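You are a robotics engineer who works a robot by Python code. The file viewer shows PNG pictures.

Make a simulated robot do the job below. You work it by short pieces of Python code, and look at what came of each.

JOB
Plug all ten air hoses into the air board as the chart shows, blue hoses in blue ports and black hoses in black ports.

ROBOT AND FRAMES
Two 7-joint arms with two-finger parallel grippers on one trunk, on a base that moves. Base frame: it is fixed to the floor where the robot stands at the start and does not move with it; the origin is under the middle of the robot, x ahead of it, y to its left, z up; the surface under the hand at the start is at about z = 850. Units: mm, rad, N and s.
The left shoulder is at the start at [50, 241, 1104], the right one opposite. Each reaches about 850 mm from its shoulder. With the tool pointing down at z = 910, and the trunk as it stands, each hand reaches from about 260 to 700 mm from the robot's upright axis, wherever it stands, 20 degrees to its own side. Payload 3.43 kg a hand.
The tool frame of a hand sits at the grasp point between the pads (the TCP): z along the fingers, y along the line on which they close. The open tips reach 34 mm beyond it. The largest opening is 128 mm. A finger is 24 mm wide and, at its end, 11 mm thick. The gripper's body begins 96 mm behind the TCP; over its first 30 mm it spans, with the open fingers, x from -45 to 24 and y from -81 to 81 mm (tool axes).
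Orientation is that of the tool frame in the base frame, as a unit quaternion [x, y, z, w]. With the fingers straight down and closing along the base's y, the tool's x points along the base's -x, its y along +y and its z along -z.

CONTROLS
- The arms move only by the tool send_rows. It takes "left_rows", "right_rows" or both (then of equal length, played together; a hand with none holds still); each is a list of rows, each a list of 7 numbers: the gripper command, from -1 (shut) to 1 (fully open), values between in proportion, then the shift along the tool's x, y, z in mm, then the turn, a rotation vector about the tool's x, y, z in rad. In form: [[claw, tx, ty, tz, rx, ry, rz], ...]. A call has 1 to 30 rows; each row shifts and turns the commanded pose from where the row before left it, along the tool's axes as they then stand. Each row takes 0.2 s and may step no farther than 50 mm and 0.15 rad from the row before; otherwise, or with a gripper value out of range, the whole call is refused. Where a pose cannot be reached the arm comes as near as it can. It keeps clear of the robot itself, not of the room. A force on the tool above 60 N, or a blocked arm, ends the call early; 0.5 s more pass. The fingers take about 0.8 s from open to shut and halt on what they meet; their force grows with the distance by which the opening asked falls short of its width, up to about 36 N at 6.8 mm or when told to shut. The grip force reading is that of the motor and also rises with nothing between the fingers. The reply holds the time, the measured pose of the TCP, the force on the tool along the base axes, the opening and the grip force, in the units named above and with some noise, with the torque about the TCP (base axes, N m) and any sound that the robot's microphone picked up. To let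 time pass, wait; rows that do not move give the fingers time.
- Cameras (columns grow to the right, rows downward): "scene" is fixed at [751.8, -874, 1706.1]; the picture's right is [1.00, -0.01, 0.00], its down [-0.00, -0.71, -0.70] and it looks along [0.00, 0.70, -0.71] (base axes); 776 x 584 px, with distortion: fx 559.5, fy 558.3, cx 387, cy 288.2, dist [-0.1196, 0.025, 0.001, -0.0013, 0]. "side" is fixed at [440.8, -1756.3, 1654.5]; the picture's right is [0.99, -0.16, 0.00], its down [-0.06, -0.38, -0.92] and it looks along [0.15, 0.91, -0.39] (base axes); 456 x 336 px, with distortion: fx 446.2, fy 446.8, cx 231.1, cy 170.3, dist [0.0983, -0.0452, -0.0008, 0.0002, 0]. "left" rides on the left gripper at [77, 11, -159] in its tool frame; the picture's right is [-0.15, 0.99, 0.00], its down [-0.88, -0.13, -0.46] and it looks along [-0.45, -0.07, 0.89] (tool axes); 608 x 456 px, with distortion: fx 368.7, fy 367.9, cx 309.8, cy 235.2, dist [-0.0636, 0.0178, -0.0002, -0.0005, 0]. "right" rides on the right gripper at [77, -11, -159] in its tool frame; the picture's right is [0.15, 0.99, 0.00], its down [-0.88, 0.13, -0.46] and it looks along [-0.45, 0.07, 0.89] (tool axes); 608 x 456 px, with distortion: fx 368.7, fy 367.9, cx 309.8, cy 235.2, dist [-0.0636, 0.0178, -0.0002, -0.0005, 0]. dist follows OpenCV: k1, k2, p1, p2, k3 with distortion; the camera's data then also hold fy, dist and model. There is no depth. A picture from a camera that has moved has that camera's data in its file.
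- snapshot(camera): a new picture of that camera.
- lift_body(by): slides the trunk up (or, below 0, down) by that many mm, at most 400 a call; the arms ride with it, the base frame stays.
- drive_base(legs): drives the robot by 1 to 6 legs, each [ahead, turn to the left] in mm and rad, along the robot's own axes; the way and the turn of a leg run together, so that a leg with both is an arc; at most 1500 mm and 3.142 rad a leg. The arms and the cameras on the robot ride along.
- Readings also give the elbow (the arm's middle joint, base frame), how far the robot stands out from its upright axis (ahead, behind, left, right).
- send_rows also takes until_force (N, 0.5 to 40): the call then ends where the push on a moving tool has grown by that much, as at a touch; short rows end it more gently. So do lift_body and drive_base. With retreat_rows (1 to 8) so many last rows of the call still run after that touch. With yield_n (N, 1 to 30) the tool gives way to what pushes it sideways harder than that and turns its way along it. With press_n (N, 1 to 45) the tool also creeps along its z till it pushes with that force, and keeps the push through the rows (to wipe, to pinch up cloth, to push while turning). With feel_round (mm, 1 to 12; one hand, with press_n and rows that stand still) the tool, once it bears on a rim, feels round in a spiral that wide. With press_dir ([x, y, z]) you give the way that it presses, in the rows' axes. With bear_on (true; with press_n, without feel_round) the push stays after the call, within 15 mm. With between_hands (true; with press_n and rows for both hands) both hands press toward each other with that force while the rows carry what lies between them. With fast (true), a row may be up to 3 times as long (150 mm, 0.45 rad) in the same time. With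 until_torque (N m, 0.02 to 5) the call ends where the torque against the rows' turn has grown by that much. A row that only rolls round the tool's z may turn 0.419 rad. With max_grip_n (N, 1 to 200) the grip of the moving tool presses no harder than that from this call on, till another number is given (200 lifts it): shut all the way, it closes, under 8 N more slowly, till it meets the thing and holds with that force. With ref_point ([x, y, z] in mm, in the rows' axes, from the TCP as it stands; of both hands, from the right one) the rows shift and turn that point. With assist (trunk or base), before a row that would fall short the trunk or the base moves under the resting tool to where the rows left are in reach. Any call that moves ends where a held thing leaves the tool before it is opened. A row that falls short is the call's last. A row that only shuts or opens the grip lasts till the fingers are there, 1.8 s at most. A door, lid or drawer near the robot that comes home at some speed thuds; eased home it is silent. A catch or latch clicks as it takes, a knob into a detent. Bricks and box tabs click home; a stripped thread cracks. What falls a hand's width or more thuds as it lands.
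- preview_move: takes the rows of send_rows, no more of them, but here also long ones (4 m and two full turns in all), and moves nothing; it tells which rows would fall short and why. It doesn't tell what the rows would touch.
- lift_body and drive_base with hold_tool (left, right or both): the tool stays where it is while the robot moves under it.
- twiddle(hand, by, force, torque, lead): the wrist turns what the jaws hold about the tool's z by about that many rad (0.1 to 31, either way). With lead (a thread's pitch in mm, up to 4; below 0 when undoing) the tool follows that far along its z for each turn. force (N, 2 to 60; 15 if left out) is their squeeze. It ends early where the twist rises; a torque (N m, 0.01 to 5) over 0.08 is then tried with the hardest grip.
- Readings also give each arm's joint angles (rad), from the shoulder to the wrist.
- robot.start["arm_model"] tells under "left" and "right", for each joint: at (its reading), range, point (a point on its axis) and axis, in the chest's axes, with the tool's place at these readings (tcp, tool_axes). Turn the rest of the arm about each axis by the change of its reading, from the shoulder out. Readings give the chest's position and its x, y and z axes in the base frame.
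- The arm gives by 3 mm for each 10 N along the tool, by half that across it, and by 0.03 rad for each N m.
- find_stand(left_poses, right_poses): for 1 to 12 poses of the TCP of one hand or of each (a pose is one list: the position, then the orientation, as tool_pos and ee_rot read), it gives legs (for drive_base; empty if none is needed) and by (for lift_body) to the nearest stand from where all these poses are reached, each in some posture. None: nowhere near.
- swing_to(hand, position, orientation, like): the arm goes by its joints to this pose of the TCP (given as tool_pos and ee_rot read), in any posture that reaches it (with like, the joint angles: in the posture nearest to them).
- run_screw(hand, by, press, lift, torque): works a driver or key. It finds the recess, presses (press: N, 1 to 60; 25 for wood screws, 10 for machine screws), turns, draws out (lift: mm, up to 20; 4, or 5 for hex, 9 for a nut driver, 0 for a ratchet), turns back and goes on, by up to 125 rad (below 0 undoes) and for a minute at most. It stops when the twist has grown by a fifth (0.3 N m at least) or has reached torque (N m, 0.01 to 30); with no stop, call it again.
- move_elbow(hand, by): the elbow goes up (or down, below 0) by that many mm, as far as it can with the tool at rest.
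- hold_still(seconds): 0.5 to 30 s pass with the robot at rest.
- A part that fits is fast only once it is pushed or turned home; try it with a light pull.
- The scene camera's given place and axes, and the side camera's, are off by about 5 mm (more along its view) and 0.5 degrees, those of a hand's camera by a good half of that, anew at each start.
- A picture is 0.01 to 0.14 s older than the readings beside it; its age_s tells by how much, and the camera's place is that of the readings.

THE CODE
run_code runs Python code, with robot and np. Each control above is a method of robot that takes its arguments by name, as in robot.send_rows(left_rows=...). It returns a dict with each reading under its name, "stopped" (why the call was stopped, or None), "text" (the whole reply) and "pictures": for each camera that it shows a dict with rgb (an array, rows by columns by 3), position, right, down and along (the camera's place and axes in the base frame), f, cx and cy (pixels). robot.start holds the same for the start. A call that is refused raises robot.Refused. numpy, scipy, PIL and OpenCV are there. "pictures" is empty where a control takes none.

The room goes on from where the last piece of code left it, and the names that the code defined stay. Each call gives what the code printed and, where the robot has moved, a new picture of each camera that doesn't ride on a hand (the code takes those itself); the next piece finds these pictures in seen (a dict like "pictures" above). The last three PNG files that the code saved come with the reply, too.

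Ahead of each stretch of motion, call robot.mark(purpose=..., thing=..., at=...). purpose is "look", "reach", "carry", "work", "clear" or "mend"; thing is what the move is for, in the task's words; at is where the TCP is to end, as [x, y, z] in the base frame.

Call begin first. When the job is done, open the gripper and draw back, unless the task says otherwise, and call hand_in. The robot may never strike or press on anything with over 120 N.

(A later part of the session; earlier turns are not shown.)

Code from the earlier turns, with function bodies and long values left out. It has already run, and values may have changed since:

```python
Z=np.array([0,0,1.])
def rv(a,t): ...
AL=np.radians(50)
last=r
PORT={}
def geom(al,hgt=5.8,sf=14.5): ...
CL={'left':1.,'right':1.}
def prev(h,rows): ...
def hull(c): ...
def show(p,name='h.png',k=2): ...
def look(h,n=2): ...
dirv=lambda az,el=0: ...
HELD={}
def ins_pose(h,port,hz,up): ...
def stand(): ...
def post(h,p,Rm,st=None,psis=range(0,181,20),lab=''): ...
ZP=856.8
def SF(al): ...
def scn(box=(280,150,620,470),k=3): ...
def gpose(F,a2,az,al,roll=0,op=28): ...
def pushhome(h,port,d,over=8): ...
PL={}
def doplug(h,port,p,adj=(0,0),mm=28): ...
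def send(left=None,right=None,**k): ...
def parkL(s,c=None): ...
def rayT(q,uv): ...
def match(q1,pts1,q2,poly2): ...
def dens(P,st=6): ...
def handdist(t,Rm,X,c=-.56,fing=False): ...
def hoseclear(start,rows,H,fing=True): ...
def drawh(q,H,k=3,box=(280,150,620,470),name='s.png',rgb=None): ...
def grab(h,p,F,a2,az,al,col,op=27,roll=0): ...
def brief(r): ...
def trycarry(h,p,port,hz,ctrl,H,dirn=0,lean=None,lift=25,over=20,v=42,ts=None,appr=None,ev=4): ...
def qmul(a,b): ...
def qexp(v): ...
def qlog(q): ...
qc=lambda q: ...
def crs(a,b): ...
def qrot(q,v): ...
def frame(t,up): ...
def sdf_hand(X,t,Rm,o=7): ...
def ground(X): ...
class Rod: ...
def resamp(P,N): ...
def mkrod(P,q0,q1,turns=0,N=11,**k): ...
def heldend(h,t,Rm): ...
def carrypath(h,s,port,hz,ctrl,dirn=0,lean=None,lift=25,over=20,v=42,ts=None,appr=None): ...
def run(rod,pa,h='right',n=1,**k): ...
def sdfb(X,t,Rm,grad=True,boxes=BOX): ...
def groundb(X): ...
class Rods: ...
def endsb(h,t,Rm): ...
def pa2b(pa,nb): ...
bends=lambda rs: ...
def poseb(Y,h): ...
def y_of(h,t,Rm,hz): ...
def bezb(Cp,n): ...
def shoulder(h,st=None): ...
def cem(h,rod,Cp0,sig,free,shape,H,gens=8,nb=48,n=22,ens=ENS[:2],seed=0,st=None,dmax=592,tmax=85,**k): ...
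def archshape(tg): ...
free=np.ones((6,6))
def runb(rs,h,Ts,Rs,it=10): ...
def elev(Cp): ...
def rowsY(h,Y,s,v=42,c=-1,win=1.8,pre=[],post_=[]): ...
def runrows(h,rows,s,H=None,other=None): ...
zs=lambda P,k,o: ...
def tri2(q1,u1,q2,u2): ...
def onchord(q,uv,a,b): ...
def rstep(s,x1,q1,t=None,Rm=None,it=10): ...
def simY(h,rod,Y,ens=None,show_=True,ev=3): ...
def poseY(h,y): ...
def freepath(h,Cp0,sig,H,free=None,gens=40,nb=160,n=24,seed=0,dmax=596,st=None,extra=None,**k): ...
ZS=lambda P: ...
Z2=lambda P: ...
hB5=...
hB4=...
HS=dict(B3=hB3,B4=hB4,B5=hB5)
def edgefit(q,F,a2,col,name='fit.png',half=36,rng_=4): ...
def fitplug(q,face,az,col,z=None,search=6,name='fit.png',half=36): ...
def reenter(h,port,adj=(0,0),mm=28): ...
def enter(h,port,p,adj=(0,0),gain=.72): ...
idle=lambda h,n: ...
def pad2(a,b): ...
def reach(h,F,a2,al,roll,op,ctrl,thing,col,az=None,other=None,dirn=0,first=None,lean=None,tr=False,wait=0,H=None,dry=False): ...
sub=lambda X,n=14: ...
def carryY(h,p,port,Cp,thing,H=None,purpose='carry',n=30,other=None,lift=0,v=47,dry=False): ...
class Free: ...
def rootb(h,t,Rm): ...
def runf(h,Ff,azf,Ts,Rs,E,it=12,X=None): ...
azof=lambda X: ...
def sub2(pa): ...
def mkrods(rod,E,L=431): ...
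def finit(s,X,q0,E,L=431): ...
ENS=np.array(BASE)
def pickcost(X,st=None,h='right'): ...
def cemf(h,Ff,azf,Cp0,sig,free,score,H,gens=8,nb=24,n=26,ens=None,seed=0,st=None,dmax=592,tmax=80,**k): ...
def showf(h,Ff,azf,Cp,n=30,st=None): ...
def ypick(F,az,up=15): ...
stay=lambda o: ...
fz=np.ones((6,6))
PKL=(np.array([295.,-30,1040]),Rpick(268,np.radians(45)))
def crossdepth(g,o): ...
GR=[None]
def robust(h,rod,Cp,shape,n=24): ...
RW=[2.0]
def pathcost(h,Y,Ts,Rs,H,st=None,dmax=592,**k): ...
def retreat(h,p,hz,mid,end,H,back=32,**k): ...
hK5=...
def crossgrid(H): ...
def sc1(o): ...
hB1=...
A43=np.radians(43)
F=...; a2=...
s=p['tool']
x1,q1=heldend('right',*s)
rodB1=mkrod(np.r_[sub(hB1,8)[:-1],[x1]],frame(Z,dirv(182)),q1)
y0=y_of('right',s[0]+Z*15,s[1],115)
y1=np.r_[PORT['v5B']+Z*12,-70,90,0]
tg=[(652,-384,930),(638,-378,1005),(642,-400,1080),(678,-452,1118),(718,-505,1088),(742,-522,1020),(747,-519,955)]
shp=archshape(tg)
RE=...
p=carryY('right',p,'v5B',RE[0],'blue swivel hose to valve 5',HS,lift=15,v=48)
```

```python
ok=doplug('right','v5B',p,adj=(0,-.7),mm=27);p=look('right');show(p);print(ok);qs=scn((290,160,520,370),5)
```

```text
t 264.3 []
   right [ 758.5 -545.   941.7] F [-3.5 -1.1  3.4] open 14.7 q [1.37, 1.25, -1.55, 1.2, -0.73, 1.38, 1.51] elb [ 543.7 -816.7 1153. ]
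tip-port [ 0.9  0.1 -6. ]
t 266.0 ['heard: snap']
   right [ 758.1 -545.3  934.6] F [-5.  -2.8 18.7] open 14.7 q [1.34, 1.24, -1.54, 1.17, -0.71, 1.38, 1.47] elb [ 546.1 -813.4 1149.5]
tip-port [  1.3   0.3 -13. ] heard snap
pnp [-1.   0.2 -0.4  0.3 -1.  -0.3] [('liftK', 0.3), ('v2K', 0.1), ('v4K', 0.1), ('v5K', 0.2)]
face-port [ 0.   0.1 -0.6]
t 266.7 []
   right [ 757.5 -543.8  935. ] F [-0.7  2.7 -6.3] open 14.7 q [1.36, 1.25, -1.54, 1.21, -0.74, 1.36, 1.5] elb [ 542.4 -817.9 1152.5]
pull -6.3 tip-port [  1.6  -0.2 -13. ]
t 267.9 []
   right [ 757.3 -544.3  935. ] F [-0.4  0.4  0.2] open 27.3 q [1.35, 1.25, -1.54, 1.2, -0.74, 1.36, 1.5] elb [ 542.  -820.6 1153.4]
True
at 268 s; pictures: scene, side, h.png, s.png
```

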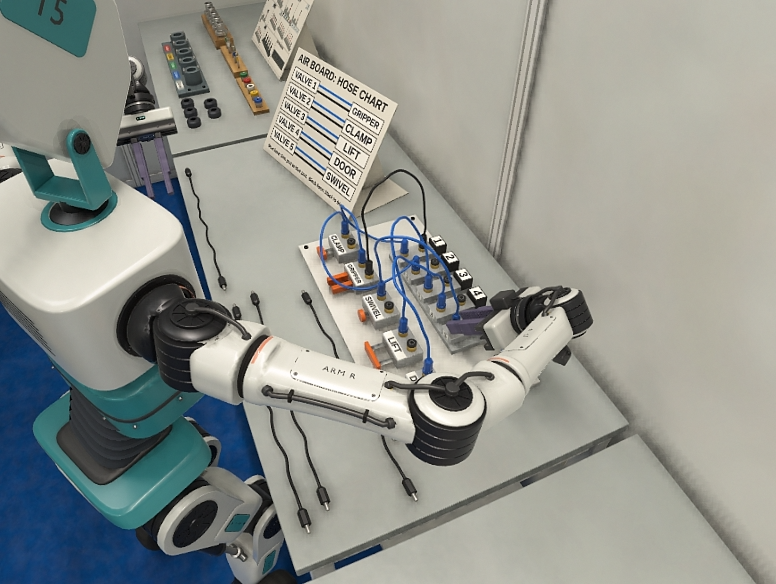

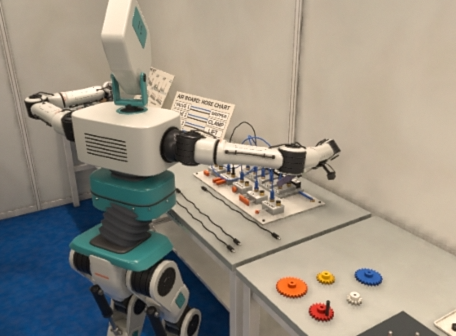

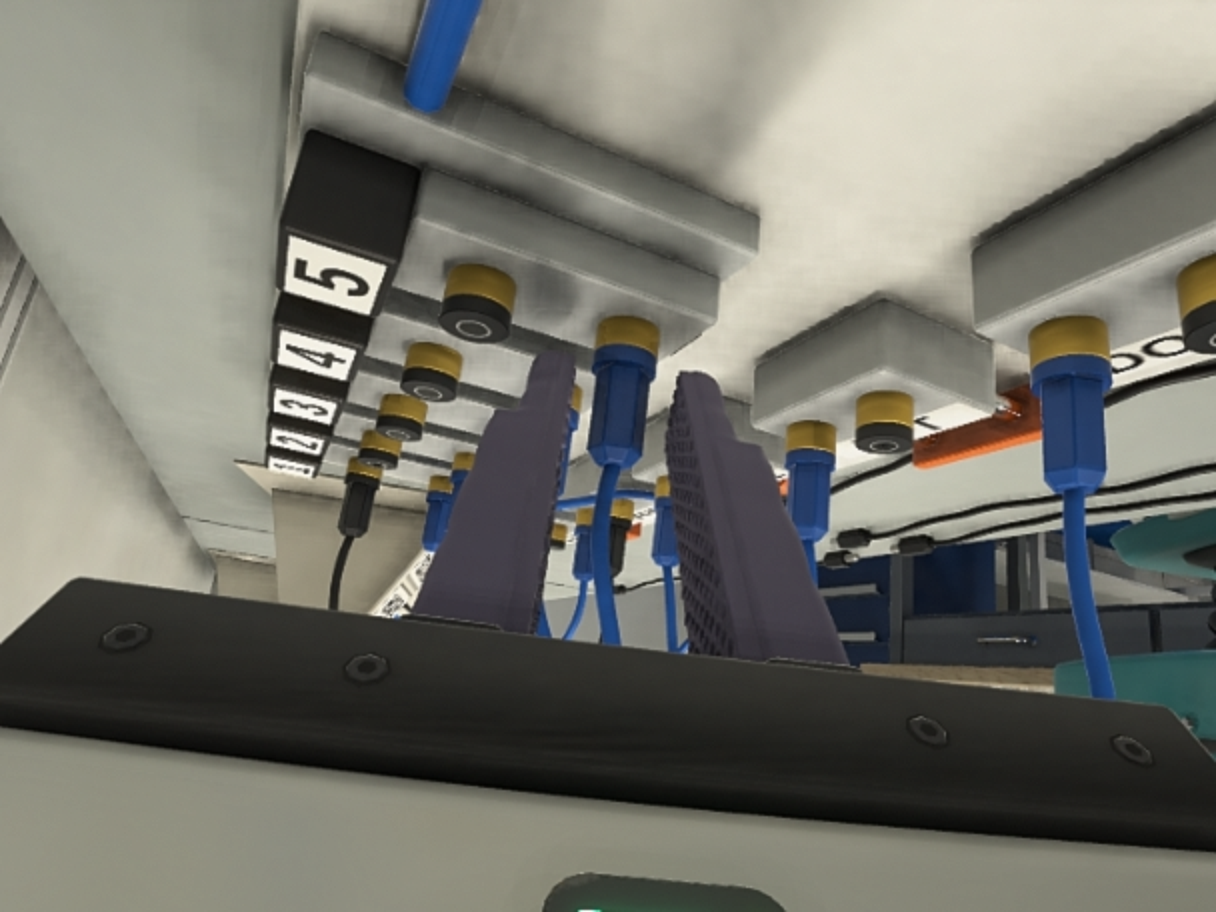

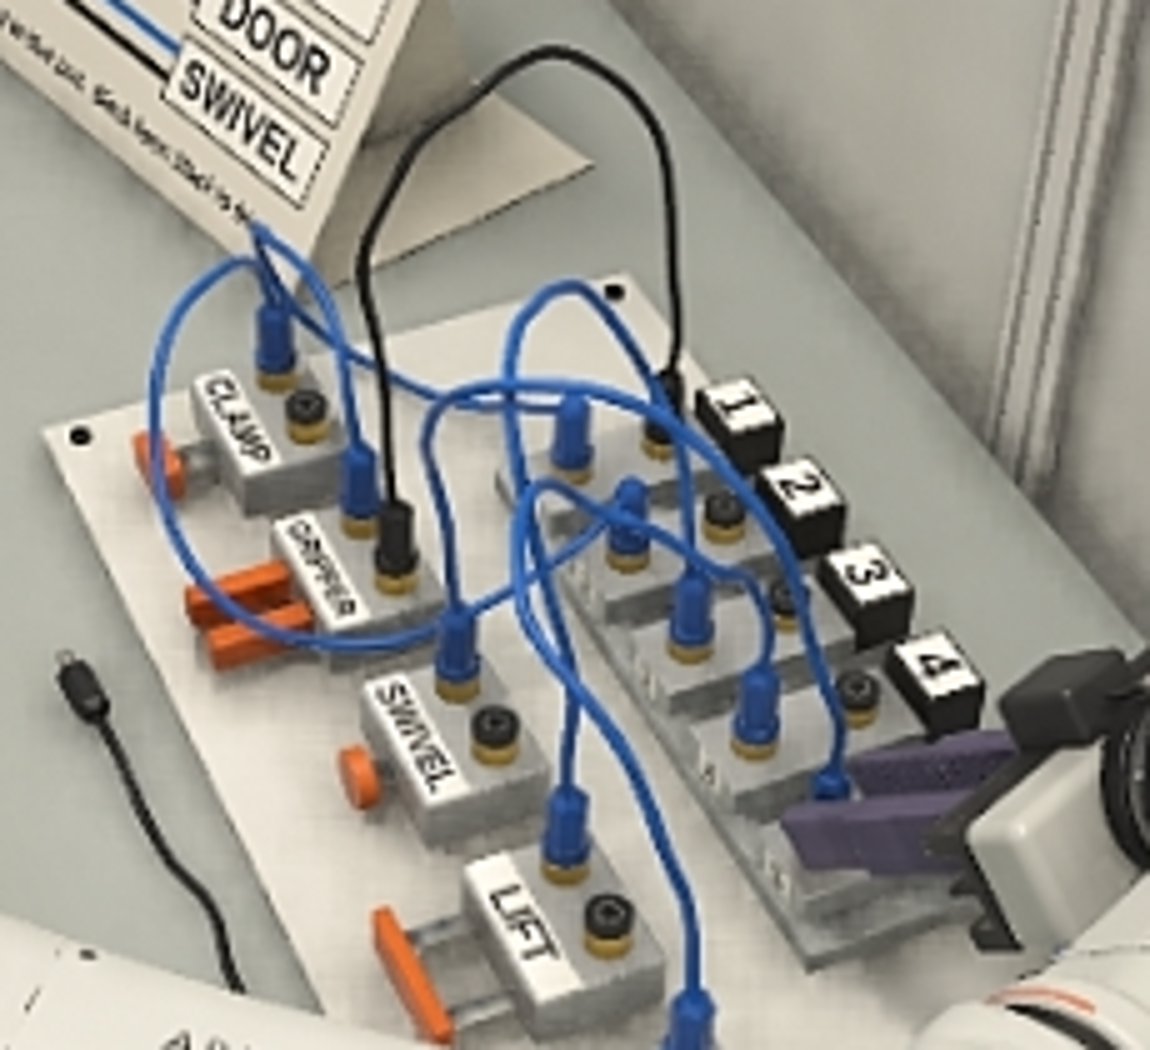

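```python
hB1=dens([(652,-384,930),(645,-378,985),(638,-378,1040),(655,-405,1095),(688,-445,1112),(720,-485,1085),(742,-510,1025),(748,-517,975),(747,-519,930)]);HS['B1']=hB1
drawh(qs,list(HS.values()),5,(290,160,520,370))
HELD['left']=(*geom(AL,7,SF(AL)+1)[:2],AL)
for hz in (195,205,215,225):
    hp,hR=ins_pose('left','clampK',hz,-13);print(hz,{n:round(handdist(hp,hR,X,-.6,True)[0]) for n,X in HS.items()});post('left',hp,hR,psis=range(100,141,20))
yK=ypick(PL['K1r'][0],272);y1=np.r_[PORT['clampK']+Z*12,210,90,0];RW[0]=1.
def sc2(o):return pickcost(o[:,-1])+np.abs(azof(o[:,-1])-105)*.1+np.maximum(o[:,:,3:8,0].max((1,2))-635,0)*.4
RF2=cemf('left',(362,285),90,[yK,(370,-400,900,265,10,10),(460,-480,960,240,50,20),(590,-250,1080,215,85,10),(615,-225,950,210,90,0),y1],[30,45,25,15,15,15],fz,sc2,HS,gens=40,tmax=75,n=26,ens=ENS[:4],mg=12);print(np.round(bezb(RF2[0][None],10)[0]).astype(int).tolist())
```

```text
195 {'B3': 23, 'B4': 175, 'B5': 127, 'K5': 47, 'B2': -9, 'B1': 88}
 left d 422
   psi 100 m 0.57 [1.61, 0.19, -1.8, 1.75, -2.3, 1.23, -1.62] elb [ 320.2  -16.7 1183.7]
   psi 120 m 0.50 [1.85, 0.09, -2.07, 1.75, -2.16, 1.01, -1.44] elb [ 326.9  -44.2 1255. ]
   psi 140 m 0.26 [2.07, -0.06, -2.3, 1.75, -2.05, 0.78, -1.26] elb [ 328.4  -94.2 1313.1]
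205 {'B3': 17, 'B4': 159, 'B5': 112, 'K5': 32, 'B2': -6, 'B1': 75}
 left d 438
   psi 100 m 0.49 [1.6, 0.09, -1.8, 1.68, -2.28, 1.36, -1.47] elb [ 336.6  -41.3 1182.5]
   psi 120 m 0.41 [1.84, 0.01, -2.05, 1.68, -2.1, 1.15, -1.31] elb [ 341.1  -68.2 1251.4]
   psi 140 m 0.26 [2.05, -0.14, -2.27, 1.68, -1.94, 0.91, -1.18] elb [ 339.2 -116.4 1307.6]
215 {'B3': 11, 'B4': 138, 'B5': 94, 'K5': 18, 'B2': 1, 'B1': 59}
 left d 458
   psi 100 m 0.40 [1.59, -0.0, -1.79, 1.58, -2.25, 1.47, -1.35] elb [ 350.8  -68.1 1180.7]
   psi 120 m 0.32 [1.82, -0.09, -2.03, 1.58, -2.03, 1.26, -1.21] elb [ 353.4  -93.6 1246.1]
   psi 140 m 0.18 [2.03, -0.22, -2.25, 1.58, -1.83, 1.03, -1.11] elb [ 349.  -139.1 1299.4]
225 {'B3': 4, 'B4': 116, 'B5': 76, 'K5': 6, 'B2': 10, 'B1': 39}
 left d 483
   psi 100 m 0.30 [1.59, -0.1, -1.78, 1.45, -2.2, 1.57, -1.24] elb [ 362.5  -96.2 1178.2]
   psi 120 m 0.23 [1.8, -0.18, -2.02, 1.45, -1.95, 1.36, -1.13] elb [ 363.6 -119.8 1238.7]
   psi 140 m 0.10 [2.0, -0.3, -2.24, 1.45, -1.71, 1.13, -1.07] elb [ 357.6 -161.6 1288.1]
gens 40 cost 23 {'rows': 16.7, 'free': 6.4}
[[367, -206, 872, 272, 0, 0], [491, -573, 998, 200, 8, 47], [502, -539, 1000, 249, 88, 81], [579, -388, 1059, 266, 115, 112], [611, -233, 954, 219, 87, -2], [653, -214, 914, 210, 90, 0]]
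loose plug [(382, 21, 113), (382, 43, 120), (385, 75, 133), (397, 71, 126), (427, -4, 88), (408, 14, 101), (394, 52, 114), (393, 79, 132), (393, 71, 129), (405, -4, 97)] pick [0, 0, 29, 7, 0, 0, 0, 32, 14, 0]
hose [[649, -202, 968], [623, -176, 986], [591, -156, 978], [563, -143, 955], [537, -132, 928], [511, -120, 900], [487, -102, 876], [464, -75, 860], [442, -44, 851], [427, -10, 850], [410, 23, 855]]
[[367, -206, 872, 272, 0, 0], [419, -352, 924, 247, 10, 22], [458, -434, 960, 237, 28, 42], [489, -466, 984, 236, 48, 57], [517, -460, 999, 239, 66, 66], [542, -429, 1004, 241, 81, 67], [567, -381, 1000, 240, 90, 60], [590, -328, 987, 235, 94, 46], [612, -276, 965, 227, 93, 26], [633, -236, 938, 217, 91, 8], [653, -214, 914, 210, 90, 0]]
at 268 s; pictures: s.png
```

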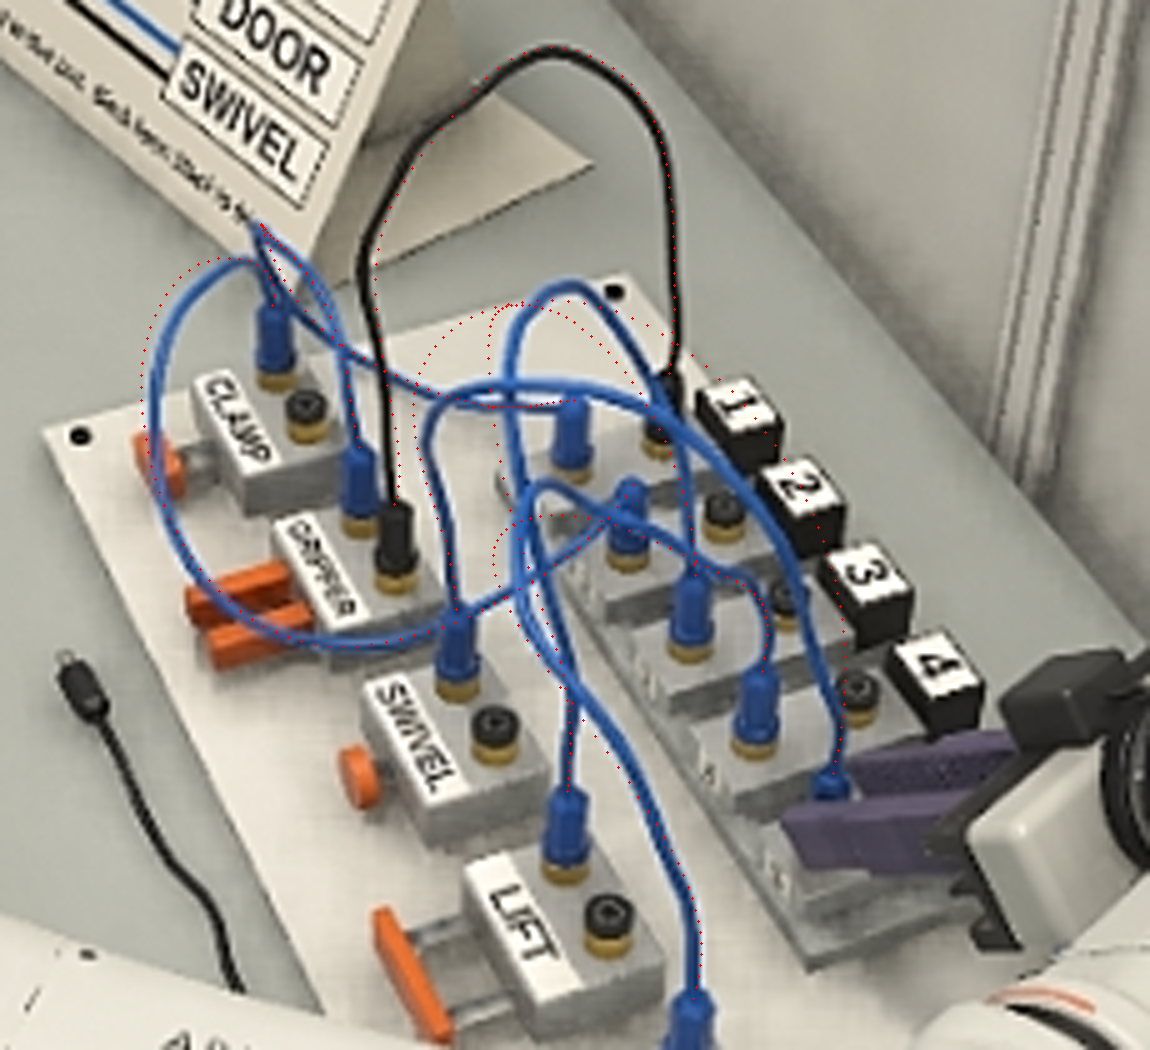

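```python
import inspect
print(stand(),PKL,HELD,CL,PL)
q=scn()
```

```text
(np.float64(143.3757313136994), np.float64(-435.6263188447891), np.float64(0.5074493440473784), np.float64(1177.7)) (array([ 295.,  -30., 1040.]), array([[-0. , -1. , -0. ],
       [-0.7,  0. , -0.7],
       [ 0.7,  0. , -0.7]])) {'left': (array([ 2.8,  0. , 40.7]), array([0.6, 0. , 0.8]), np.float64(0.8726646259971648)), 'right': (array([ 5.7, -0.1, 41.8]), array([0.7, 0. , 0.7]), np.float64(0.7504915783575618))} {'left': -0.5625, 'right': -0.578125} {'B3r': (array([ 495.4, -379.7,  856.8]), np.float64(270.3110605526799)), 'B2l': (array([473.4, -10.6, 856.8]), np.float64(89.07930930067967)), 'B3l': (array([488.8, 104.2, 856.8]), np.float64(91.15262707368827)), 'B1r': (array([ 418.1, -192.5,  856.8]), np.float64(267.9374557626361)), 'K1r': (array([ 366.4, -193. ,  856.8]), np.float64(272.0329648124267)), 'K5r': (array([ 522.5, -157.4,  856.8]), np.float64(270.5431035565503)), 'K4l': (array([ 518.9, -288. ,  856.8]), np.float64(92.40221976091625)), 'K3l': (array([ 418.7, -247.1,  856.8]), np.float64(89.86142617569496)), 'K2l': (array([ 374.7, -270.1,  856.8]), np.float64(91.04383680555556)), 'B2r': (array([ 469.6, -494.9,  856.8]), np.float64(269.56275939750185))}
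at 268 s; pictures: s.png
```

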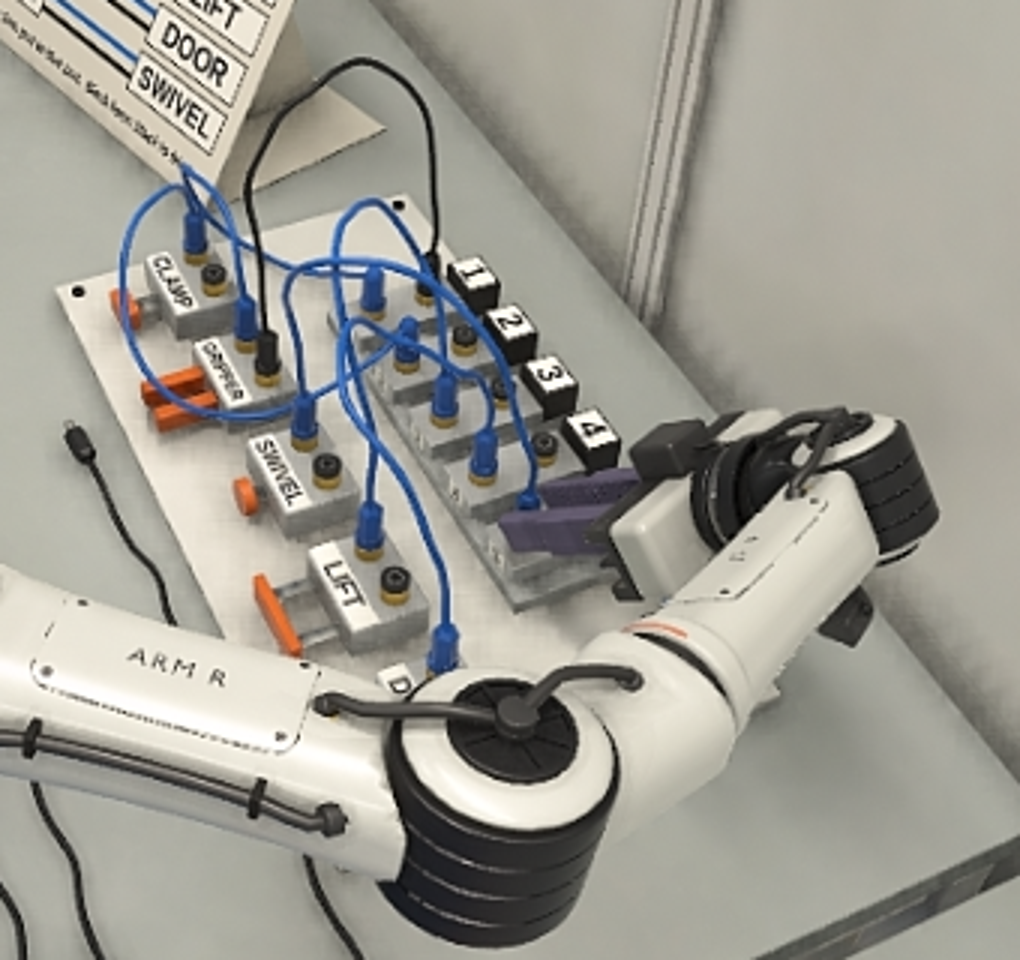

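```python
s=p['tool'];print(p['h'],s[0],y_of('right',*s,-70))
print({k:(v.min(0).round(),v.max(0).round()) for k,v in HS.items()})
rowsR=retreat('right',p,-70,[[790,-600,1040,-70,85,0],[790,-560,1190,-55,70,0]],[740,-400,1185,-35,62,0],HS)
prev('right',rowsR)
F,a2=PL['K1r']
reach('left',F,a2,AL,0,28,[(330,-100,960)],'black air hose (clamp)','K',other=rowsR,H=HS,dry=True)
```

```text
right [ 757.6 -544.9  934.7] [ 748.8 -520.   888.9  -69.8   89.8    0.3]
{'B3': (array([ 651., -288.,  863.]), array([ 748., -137.,  983.])), 'B4': (array([ 612., -592.,  930.]), array([ 748., -460., 1073.])), 'B5': (array([ 632., -496.,  930.]), array([ 747., -376., 1105.])), 'K5': (array([ 653., -322.,  930.]), array([ 793., -282., 1108.])), 'B2': (array([ 563., -352.,  884.]), array([ 748., -177.,  976.])), 'B1': (array([ 638., -519.,  930.]), array([ 748., -376., 1112.]))}
cost 21 {'q6': 15.5, 'rows': 5.5, 'smooth': 0.4} [[757, -542, 917, -70, 90, 0], [793, -557, 1000, -60, 77, 1], [768, -481, 1093, -47, 69, 1], [740, -400, 1185, -35, 62, 0]]
max u 911 min z 907.3 chart 246
hose clearance {'B3': (219, 'f2', 1), 'B4': (50, 'f2', 1), 'B5': (77, 'f1', 1), 'K5': (128, 'f2', 11), 'B2': (161, 'f2', 1), 'B1': (10, 'f1', 1)}
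12 rows: right hand would fall short: row 12 (row 12: joint 3, 6 at its end (1 is at the shoulder); short by 7.0 mm and 0.017 rad; the last pose is in reach with the trunk moved by 50.0 mm; with assist the robot looks for a place from which the rows are in reach)
max u 425 min z 876.2 chart 257
d 391
hose clearance {'B3': (239, 'body', 8), 'B4': (402, 'f2', 7), 'B5': (388, 'f2', 6), 'K5': (289, 'f2', 7), 'B2': (194, 'f2', 7), 'B1': (323, 'f2', 7)}
12 right hand would fall short: row 12 (row 12: joint 3, 6 at its end (1 is at the shoulder); short by 7.0 mm and 0.017 rad; the last pose is in reach with the trunk moved by 50.0 mm; with assist the robot looks for a place from which the rows are in reach)
Traceback (most recent call last):
  File "code159", line 7, in <module>
    reach('left',F,a2,AL,0,28,[(330,-100,960)],'black air hose (clamp)','K',other=rowsR,H=HS,dry=True)
    ~~~~~^^^^^^^^^^^^^^^^^^^^^^^^^^^^^^^^^^^^^^^^^^^^^^^^^^^^^^^^^^^^^^^^^^^^^^^^^^^^^^^^^^^^^^^^^^^^^
  File "code114", line 12, in reach
    if 'every row is in reach' not in tx:raise RuntimeError('not in reach')
                                         ^^^^^^^^^^^^^^^^^^^^^^^^^^^^^^^^^^
RuntimeError: not in reach
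at 268 s; pictures: scene, side
```

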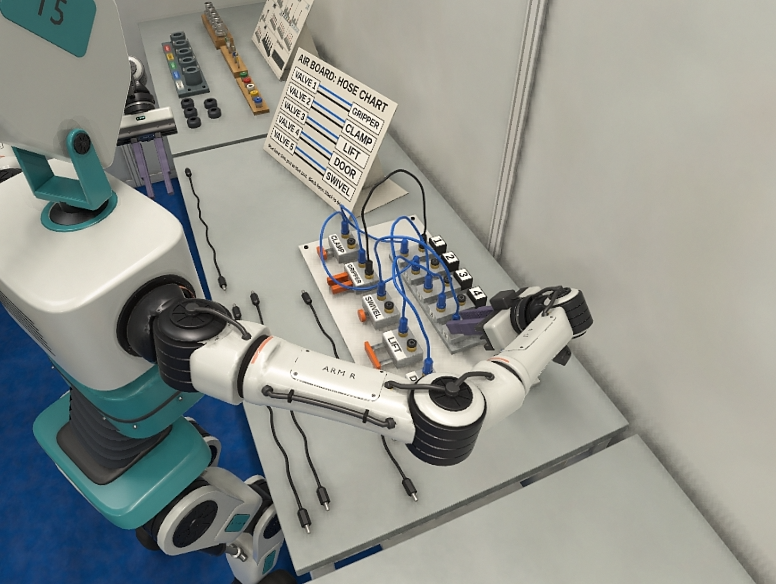

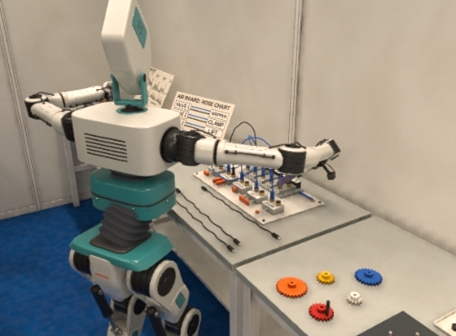

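```python
Y=bezb(np.array(RF2[0],float)[None],12)[0];Ts,Rs=poseb(Y,'left')
for y,t,R_ in zip(Y,Ts,Rs):print(np.round(y).astype(int),'wrist',np.round(t-236*R_[:,2]),'cam',np.round(t+R_@[77,11,-170]))
print(shoulder('right'),shoulder('left'))
print({k:v for k,v in last.items() if 'elbow' in k})
for y in ([740,-370,1175,-35,62,0],[740,-420,1175,-35,50,0],[760,-450,1160,-30,50,0],[780,-500,1140,-35,55,0]):
    t,R_=poseY('right',y);post('right',t,R_,lab=str(y))
```

```text
[ 367 -206  872  272    0    0] wrist [ 359.   21. 1048.] cam [ 351.  -80. 1064.]
[ 412 -333  917  250    8   19] wrist [ 421. -120. 1110.] cam [ 375. -211. 1109.]
[ 446 -413  950  239   21   36] wrist [ 400. -212. 1149.] cam [ 352. -299. 1126.]
[ 474 -455  973  236   38   50] wrist [ 339. -276. 1152.] cam [ 313. -367. 1113.]
[ 499 -467  990  237   54   61] wrist [ 283. -340. 1131.] cam [ 292. -432. 1086.]
[ 521 -456 1000  240   69   67] wrist [ 261. -401. 1109.] cam [ 301. -483. 1064.]
[ 542 -429 1004  241   81   67] wrist [ 272. -437. 1101.] cam [ 331. -506. 1054.]
[ 563 -390 1002  241   89   62] wrist [ 302. -440. 1109.] cam [ 365. -497. 1053.]
[ 583 -346  992  237   93   51] wrist [ 339. -412. 1128.] cam [ 393. -461. 1056.]
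[ 601 -301  977  231   94   36] wrist [ 383. -371. 1149.] cam [ 417. -410. 1061.]
[ 619 -261  956  224   93   20] wrist [ 434. -336. 1162.] cam [ 441. -361. 1064.]
[ 636 -231  934  216   91    6] wrist [ 479. -316. 1158.] cam [ 465. -325. 1057.]
[ 653 -214  914  210   90    0] wrist [ 501. -302. 1141.] cam [ 481. -301. 1041.]
[ 304.3 -622.1 1177.7] [  69.9 -200.5 1177.7]
{'left_elbow': [-38.3, 95.8, 1186.7], 'right_elbow': [821.3, -540.9, 1153.4]}
[740, -370, 1175, -35, 62, 0] right d 606
[740, -420, 1175, -35, 50, 0] right d 567
   psi 100 m 0.04 [2.21, 0.52, -1.83, 0.9, -1.04, 1.97, 1.55] elb [ 569.3 -633.  1339.5]
   psi 120 m 0.16 [2.36, 0.46, -2.22, 0.9, -0.76, 1.85, 1.45] elb [ 546.7 -627.7 1371.9]
[760, -450, 1160, -30, 50, 0] right d 567
   psi 100 m 0.04 [2.2, 0.58, -1.88, 0.89, -1.06, 1.96, 1.38] elb [ 572.6 -648.4 1332. ]
   psi 100 m 0.00 [-0.94, 2.56, 1.26, 0.89, -1.06, 1.96, 1.38] elb [ 572.6 -648.4 1332. ]
   psi 120 m 0.17 [2.35, 0.51, -2.27, 0.89, -0.78, 1.84, 1.29] elb [ 551.7 -641.3 1364.6]
[780, -500, 1140, -35, 55, 0] right d 576
   psi 100 m 0.04 [2.19, 0.66, -1.96, 0.81, -1.02, 1.97, 1.3] elb [ 576.3 -673.  1318.9]
   psi 100 m 0.04 [-0.96, 2.48, 1.18, 0.81, -1.02, 1.97, 1.3] elb [ 576.3 -673.  1318.9]
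   psi 120 m 0.15 [2.32, 0.59, -2.36, 0.81, -0.73, 1.86, 1.21] elb [ 560.1 -663.8 1349. ]
   psi 120 m 0.01 [-0.82, 2.55, 0.78, 0.81, -0.73, 1.86, 1.21] elb [ 560.1 -663.8 1349. ]
at 268 s; pictures: none, as the robot has not moved
```

```python
_pc4=pathcost
def pathcost(h,Y,Ts,Rs,H,st=None,dmax=592,**k):
    c=_pc4(h,Y,Ts,Rs,H,st,dmax,**k);st=st or stand();Hh=Ts[...,None,:]+np.einsum('...ij,kj->...ki',Rs,hull(-1)[::2])
    L_=(Hh-[st[0],st[1],st[3]])@rv(Z,st[2]);d=np.abs(L_-[10,0,-150])-[125,175,260];sd=np.linalg.norm(np.maximum(d,0),axis=-1)+np.minimum(d.max(-1),0)
    o='left' if h=='right' else 'right';ds=np.linalg.norm(Hh-shoulder(o,st),axis=-1)
    c['self']=np.maximum(60-sd.min((1,2)),0)*1.5+np.maximum(170-ds.min((1,2)),0)*1.5;return c
F1=np.array([362,285,856.8]);print(sc2)
Cp0=[ypick(PL['K1r'][0],272),[470,-420,960,255,10,10],[520,-480,1000,245,50,20],[580,-380,1060,235,80,20],[620,-233,1000,215,88,0],[653,-214,914,210,90,0]]
f5=np.ones((6,6));f5[0]=f5[-1]=0
RF3=cemf('left',F1,90,Cp0,[40,60,40,18,18,18],f5,sc2,HS,gens=30,tmax=80,n=26,ens=ENS[:3])
```

```text
<function sc2 at 0x7f4d020ee480>
gens 30 cost 35 {'hoses': 0.7, 'rows': 17.6, 'free': 16.8}
[[367, -206, 872, 272, 0, 0], [445, -340, 1008, 315, -19, 29], [564, -429, 982, 238, -25, 158], [588, -485, 1111, 203, 80, 108], [591, -242, 998, 258, 105, 22], [653, -214, 914, 210, 90, 0]]
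loose plug [(386, 58, 132), (393, 64, 133), (400, 79, 130), (412, 83, 127), (410, 63, 124), (404, 64, 124), (402, 78, 129), (411, 83, 129), (407, 84, 128), (392, 49, 132)] pick [10, 18, 28, 23, 2, 3, 21, 27, 28, 8]
hose [[649, -203, 968], [633, -172, 986], [611, -140, 978], [590, -114, 955], [570, -95, 927], [548, -76, 899], [524, -56, 876], [499, -32, 859], [473, -5, 850], [448, 23, 850], [420, 51, 855]]
at 268 s; pictures: none, as the robot has not moved
```

```python
for F_,a_ in (((386,58),132),((400,79),130),((412,83),127),((410,63),124),((420,110),125)):
  for az_ in (a_,a_-8):
    gp,gR=gpose(np.r_[F_,ZP],a_,az_,A43);post('right',gp,gR,psis=range(40,181,20),lab=str((F_,a_,az_)))
Y=bezb(RF3[0][None],12)[0];Ts,Rs=poseb(Y,'left')
for y,t,R_ in zip(Y,Ts,Rs):print(np.round(y).astype(int),'wrist',np.round(t-236*R_[:,2]),'cam',np.round(t+R_@[77,11,-170]))
```

```text
((386, 58), 132, 132) right d 590
   psi 60 m 0.04 [1.18, -0.36, -1.28, 0.66, -1.52, 1.06, -0.99] elb [ 473.  -381.8 1076.2]
   psi 80 m 0.05 [1.3, -0.35, -1.57, 0.66, -1.18, 0.94, -1.02] elb [ 483.8 -380.3 1101.9]
   psi 100 m 0.04 [1.42, -0.36, -1.86, 0.66, -0.8, 0.85, -1.1] elb [ 486.  -374.9 1129.1]
((386, 58), 132, 124) right d 570
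   psi 40 m 0.06 [1.0, -0.34, -1.03, 0.87, -1.97, 1.12, -0.75] elb [ 462.4 -397.7 1032.3]
   psi 60 m 0.12 [1.14, -0.28, -1.3, 0.87, -1.68, 0.97, -0.7] elb [ 487.9 -400.3 1061.2]
   psi 80 m 0.14 [1.29, -0.26, -1.58, 0.87, -1.35, 0.82, -0.71] elb [ 502.9 -397.5 1096.6]
   psi 100 m 0.12 [1.44, -0.28, -1.86, 0.87, -0.98, 0.68, -0.8] elb [ 505.8 -389.7 1134.3]
   psi 120 m 0.06 [1.58, -0.34, -2.13, 0.87, -0.51, 0.58, -0.99] elb [ 496.1 -377.9 1169.7]
((400, 79), 130, 130) right d 608
((400, 79), 130, 122) right d 588
   psi 60 m 0.03 [1.18, -0.37, -1.29, 0.68, -1.63, 0.95, -0.78] elb [ 470.4 -380.7 1074.8]
   psi 80 m 0.05 [1.3, -0.35, -1.57, 0.68, -1.29, 0.84, -0.8] elb [ 481.6 -378.8 1101.4]
   psi 100 m 0.03 [1.42, -0.37, -1.86, 0.68, -0.91, 0.73, -0.88] elb [ 483.7 -373.2 1129.6]
((412, 83), 127, 127) right d 608
((412, 83), 127, 119) right d 588
   psi 60 m 0.04 [1.18, -0.37, -1.28, 0.68, -1.66, 0.93, -0.73] elb [ 471.9 -381.6 1074.8]
   psi 80 m 0.05 [1.3, -0.35, -1.57, 0.68, -1.32, 0.81, -0.75] elb [ 483.1 -379.8 1101.4]
   psi 100 m 0.04 [1.42, -0.37, -1.86, 0.68, -0.94, 0.71, -0.82] elb [ 485.2 -374.2 1129.6]
((410, 63), 124, 124) right d 580
   psi 40 m 0.05 [1.04, -0.36, -0.99, 0.77, -1.93, 1.12, -0.83] elb [ 464.1 -391.9 1043.6]
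   psi 60 m 0.10 [1.17, -0.3, -1.28, 0.77, -1.62, 0.99, -0.8] elb [ 486.  -395.  1068.6]
   psi 80 m 0.12 [1.3, -0.28, -1.57, 0.77, -1.28, 0.85, -0.82] elb [ 499.  -393.2 1099.2]
   psi 100 m 0.10 [1.43, -0.3, -1.85, 0.77, -0.9, 0.74, -0.91] elb [ 501.6 -386.7 1131.7]
   psi 120 m 0.05 [1.55, -0.35, -2.14, 0.77, -0.45, 0.65, -1.07] elb [ 493.6 -376.3 1162.3]
((410, 63), 124, 116) right d 562
   psi 40 m 0.10 [0.98, -0.3, -1.03, 0.94, -2.07, 1.07, -0.58] elb [ 467.6 -406.2 1025.4]
   psi 60 m 0.16 [1.13, -0.24, -1.3, 0.94, -1.79, 0.92, -0.51] elb [ 495.2 -409.1 1056.6]
   psi 80 m 0.18 [1.29, -0.22, -1.58, 0.94, -1.49, 0.76, -0.5] elb [ 511.6 -406.1 1095. ]
   psi 100 m 0.16 [1.45, -0.25, -1.85, 0.94, -1.13, 0.61, -0.56] elb [ 514.8 -397.6 1135.8]
   psi 120 m 0.09 [1.59, -0.31, -2.13, 0.94, -0.66, 0.48, -0.76] elb [ 504.4 -384.6 1174.1]
((420, 110), 125, 125) right d 630
((420, 110), 125, 117) right d 611
[ 367 -206  872  272    0    0] wrist [ 359.   21. 1048.] cam [ 351.  -80. 1064.]
[ 401 -259  919  283   -6   17] wrist [ 304.  -29. 1061.] cam [ 307. -129. 1084.]
[ 438 -305  952  282   -9   40] wrist [ 298.  -78. 1059.] cam [ 289. -178. 1075.]
[ 473 -343  978  274   -5   63] wrist [ 320. -110. 1048.] cam [ 298. -210. 1050.]
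[ 504 -371  998  263    3   80] wrist [ 346. -134. 1030.] cam [ 322. -232. 1021.]
[ 531 -387 1013  252   17   90] wrist [ 361. -156. 1013.] cam [ 342. -256. 1002.]
[ 554 -390 1023  242   33   91] wrist [ 356. -182. 1018.] cam [ 350. -283. 1008.]
[ 572 -378 1027  236   51   84] wrist [ 338. -214. 1056.] cam [ 351. -314. 1038.]
[ 587 -353 1022  233   68   70] wrist [ 334. -256. 1116.] cam [ 363. -345. 1076.]
[ 600 -317 1007  231   81   52] wrist [ 360. -303. 1162.] cam [ 393. -370. 1094.]
[ 614 -276  982  229   90   31] wrist [ 409. -333. 1175.] cam [ 431. -373. 1084.]
[ 631 -238  950  224   93   13] wrist [ 461. -333. 1161.] cam [ 462. -349. 1060.]
[ 653 -214  914  210   90    0] wrist [ 501. -302. 1141.] cam [ 481. -301. 1041.]
at 268 s; pictures: none, as the robot has not moved
```

```python
_pc5=pathcost;BK=[35]
def pathcost(h,Y,Ts,Rs,H,st=None,dmax=592,**k):
    c=_pc5(h,Y,Ts,Rs,H,st,dmax,**k);c['bank']=np.maximum(np.abs(Y[...,5]).max(1)-BK[0],0)*.5;return c
Cp0=[ypick(PL['K1r'][0],272),[420,-400,930,265,0,10],[540,-500,1000,240,20,30],[600,-420,1080,225,80,30],[620,-240,1000,215,88,0],[653,-214,914,210,90,0]]
showf('left',F1,90,Cp0)
showf('left',F1,90,[ypick(PL['K1r'][0],272),[420,-260,960,265,10,0],[560,-260,1060,235,70,0],[630,-220,1020,215,88,0],[653,-214,914,210,90,0]])
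RF4=cemf('left',F1,90,Cp0,[40,60,40,15,15,12],f5,sc2,HS,gens=30,tmax=70,n=26,ens=ENS[:3],seed=2)
```

```text
loose plug [(421, -3, 174), (432, 2, -179), (436, 56, 157), (447, 60, 160), (440, -4, -177), (433, 3, 173), (438, 7, 173), (443, 45, 167), (440, 50, 162), (425, -12, -177)] pick [185, 218, 175, 194, 223, 191, 196, 206, 190, 210]
hose [[660, -198, 966], [666, -162, 981], [670, -124, 974], [665, -90, 953], [654, -62, 928], [635, -40, 901], [609, -23, 878], [577, -12, 861], [540, -5, 852], [502, 0, 851], [464, 4, 855]]
loose plug [(470, 92, 146), (490, 95, 152), (502, 106, 143), (515, 109, 144), (479, 96, 154), (482, 96, 146), (497, 100, 146), (510, 100, 149), (510, 110, 142), (464, 87, 155)] pick [173, 205, 178, 190, 210, 176, 186, 201, 183, 200]
hose [[664, -198, 965], [677, -162, 975], [684, -125, 964], [682, -93, 942], [675, -63, 918], [661, -34, 894], [640, -8, 874], [613, 17, 860], [582, 41, 853], [550, 63, 851], [518, 85, 855]]
gens 30 cost 86 {'rows': 15.3, 'free': 70.7}
[[367, -206, 872, 272, 0, 0], [369, -545, 1018, 279, -22, 34], [516, -544, 937, 258, -4, 39], [626, -309, 972, 243, 93, 42], [602, -235, 972, 283, 112, 29], [653, -214, 914, 210, 90, 0]]
loose plug [(358, 21, 154), (358, 29, 155), (376, 53, 147), (382, 48, 149), (372, 33, 150), (373, 27, 150), (368, 42, 150), (387, 56, 151), (377, 49, 148), (356, 18, 155)] pick [51, 75, 77, 80, 53, 42, 70, 142, 78, 51]
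hose [[652, -198, 967], [640, -165, 981], [622, -130, 972], [602, -104, 950], [580, -82, 924], [555, -64, 899], [529, -48, 877], [499, -30, 861], [466, -12, 851], [432, 6, 851], [397, 24, 855]]
at 268 s; pictures: none, as the robot has not moved
```

```python
BK[0]=85
sc3=lambda o:pickcost(o[:,-1])*1.3+np.maximum(azof(o[:,-1])-115,0)*.3+np.maximum(o[:,-1,-1,1]-40,0)*.2
RF5=cemf('left',F1,90,RF3[0],[35,50,35,15,15,15],f5,sc3,HS,gens=32,tmax=80,n=26,ens=ENS[:3],seed=5)
Y=bezb(RF5[0][None],12)[0];Ts,Rs=poseb(Y,'left')
for y,t,R_ in zip(Y,Ts,Rs):print(np.round(y).astype(int),'wrist',np.round(t-236*R_[:,2]))
```

```text
gens 32 cost 41 {'rows': 17.5, 'free': 23.7}
[[367, -206, 872, 272, 0, 0], [474, -336, 1017, 317, -19, 32], [592, -542, 958, 246, -26, 157], [619, -430, 1115, 202, 71, 84], [579, -250, 999, 277, 110, 20], [653, -214, 914, 210, 90, 0]]
loose plug [(388, 47, 130), (392, 58, 134), (398, 78, 132), (412, 77, 127), (411, 55, 122), (407, 51, 122), (401, 72, 128), (409, 81, 130), (406, 80, 128), (392, 39, 135)] pick [5, 15, 30, 15, 0, 0, 14, 30, 21, 9]
hose [[650, -202, 968], [636, -171, 987], [616, -138, 981], [595, -114, 958], [573, -95, 929], [551, -78, 900], [527, -60, 876], [500, -37, 858], [472, -11, 850], [447, 17, 850], [421, 45, 856]]
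[ 367 -206  872  272    0    0] wrist [ 359.   21. 1048.]
[ 412 -263  920  284   -7   18] wrist [ 309.  -36. 1062.]
[ 455 -320  952  284   -9   41] wrist [ 307.  -97. 1056.]
[ 494 -366  975  277   -6   62] wrist [ 333. -140. 1046.]
[ 528 -398  993  267    2   77] wrist [ 361. -168. 1035.]
[ 554 -412 1008  257   15   84] wrist [ 375. -190. 1030.]
[ 575 -409 1018  248   31   84] wrist [ 366. -213. 1049.]
[ 589 -389 1023  243   49   75] wrist [ 350. -247. 1095.]
[ 599 -356 1019  240   66   62] wrist [ 352. -295. 1152.]
[ 606 -316 1006  239   81   44] wrist [ 384. -344. 1185.]
[ 615 -274  982  237   91   27] wrist [ 433. -370. 1182.]
[ 629 -238  950  229   94   11] wrist [ 473. -357. 1159.]
[ 653 -214  914  210   90    0] wrist [ 501. -302. 1141.]
at 268 s; pictures: none, as the robot has not moved
```

```python
rowsR=retreat('right',p,-70,[[790,-570,1020,-65,80,0],[780,-500,1130,-45,60,0]],[745,-420,1180,-30,48,0],HS)
F,a2=PL['K1r']
reach('left',F,a2,AL,0,28,[(330,-100,960)],'black air hose (clamp)','K',other=rowsR,H=HS,dry=True)
p,F,a2=reach('left',F,a2,AL,0,28,[(330,-100,960)],'black air hose (clamp)','K',other=rowsR,H=HS,wait=3)
show(p);q=scn()
```

```text
cost 13 {'q6': 6.8, 'rows': 5.4, 'smooth': 0.3} [[757, -542, 917, -70, 90, 0], [788, -558, 1003, -60, 75, 3], [767, -492, 1092, -45, 62, 2], [745, -420, 1180, -30, 48, 0]]
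max u 901 min z 907.3 chart 233
hose clearance {'B3': (219, 'f2', 1), 'B4': (50, 'f2', 1), 'B5': (77, 'f1', 1), 'K5': (133, 'f2', 12), 'B2': (161, 'f2', 1), 'B1': (10, 'f1', 1)}
max u 425 min z 876.2 chart 257
d 391
hose clearance {'B3': (239, 'body', 8), 'B4': (402, 'f2', 7), 'B5': (388, 'f2', 6), 'K5': (289, 'f2', 7), 'B2': (194, 'f2', 7), 'B1': (323, 'f2', 7)}
12 every row is in reach
max u 425 min z 876.2 chart 257
d 391
hose clearance {'B3': (239, 'body', 8), 'B4': (402, 'f2', 7), 'B5': (388, 'f2', 6), 'K5': (289, 'f2', 7), 'B2': (194, 'f2', 7), 'B1': (323, 'f2', 7)}
12 every row is in reach
t 270.7 []
   left [ 361.9 -152.3  900.6] F [-0.8  0.4  0. ] open 27.3 q [1.38, 1.08, -1.75, 1.9, -0.84, 1.1, -1.56] elb [  80.1  110.7 1141.2]
   right [ 739.1 -416.  1236.9] F [0.4 0.  0. ] open 27.3 q [2.23, 0.47, -1.89, 0.8, -1.04, 2.0, 1.4] elb [ 561.2 -615.5 1345.5]
plug face [ 364.9 -191.1  856.8] az 271.1 score 1104
edge fit [ 364.9 -195.3  856.8] az 270.1 score 0.71
at 271 s; pictures: scene, side, fit.png, h.png, s.png
```

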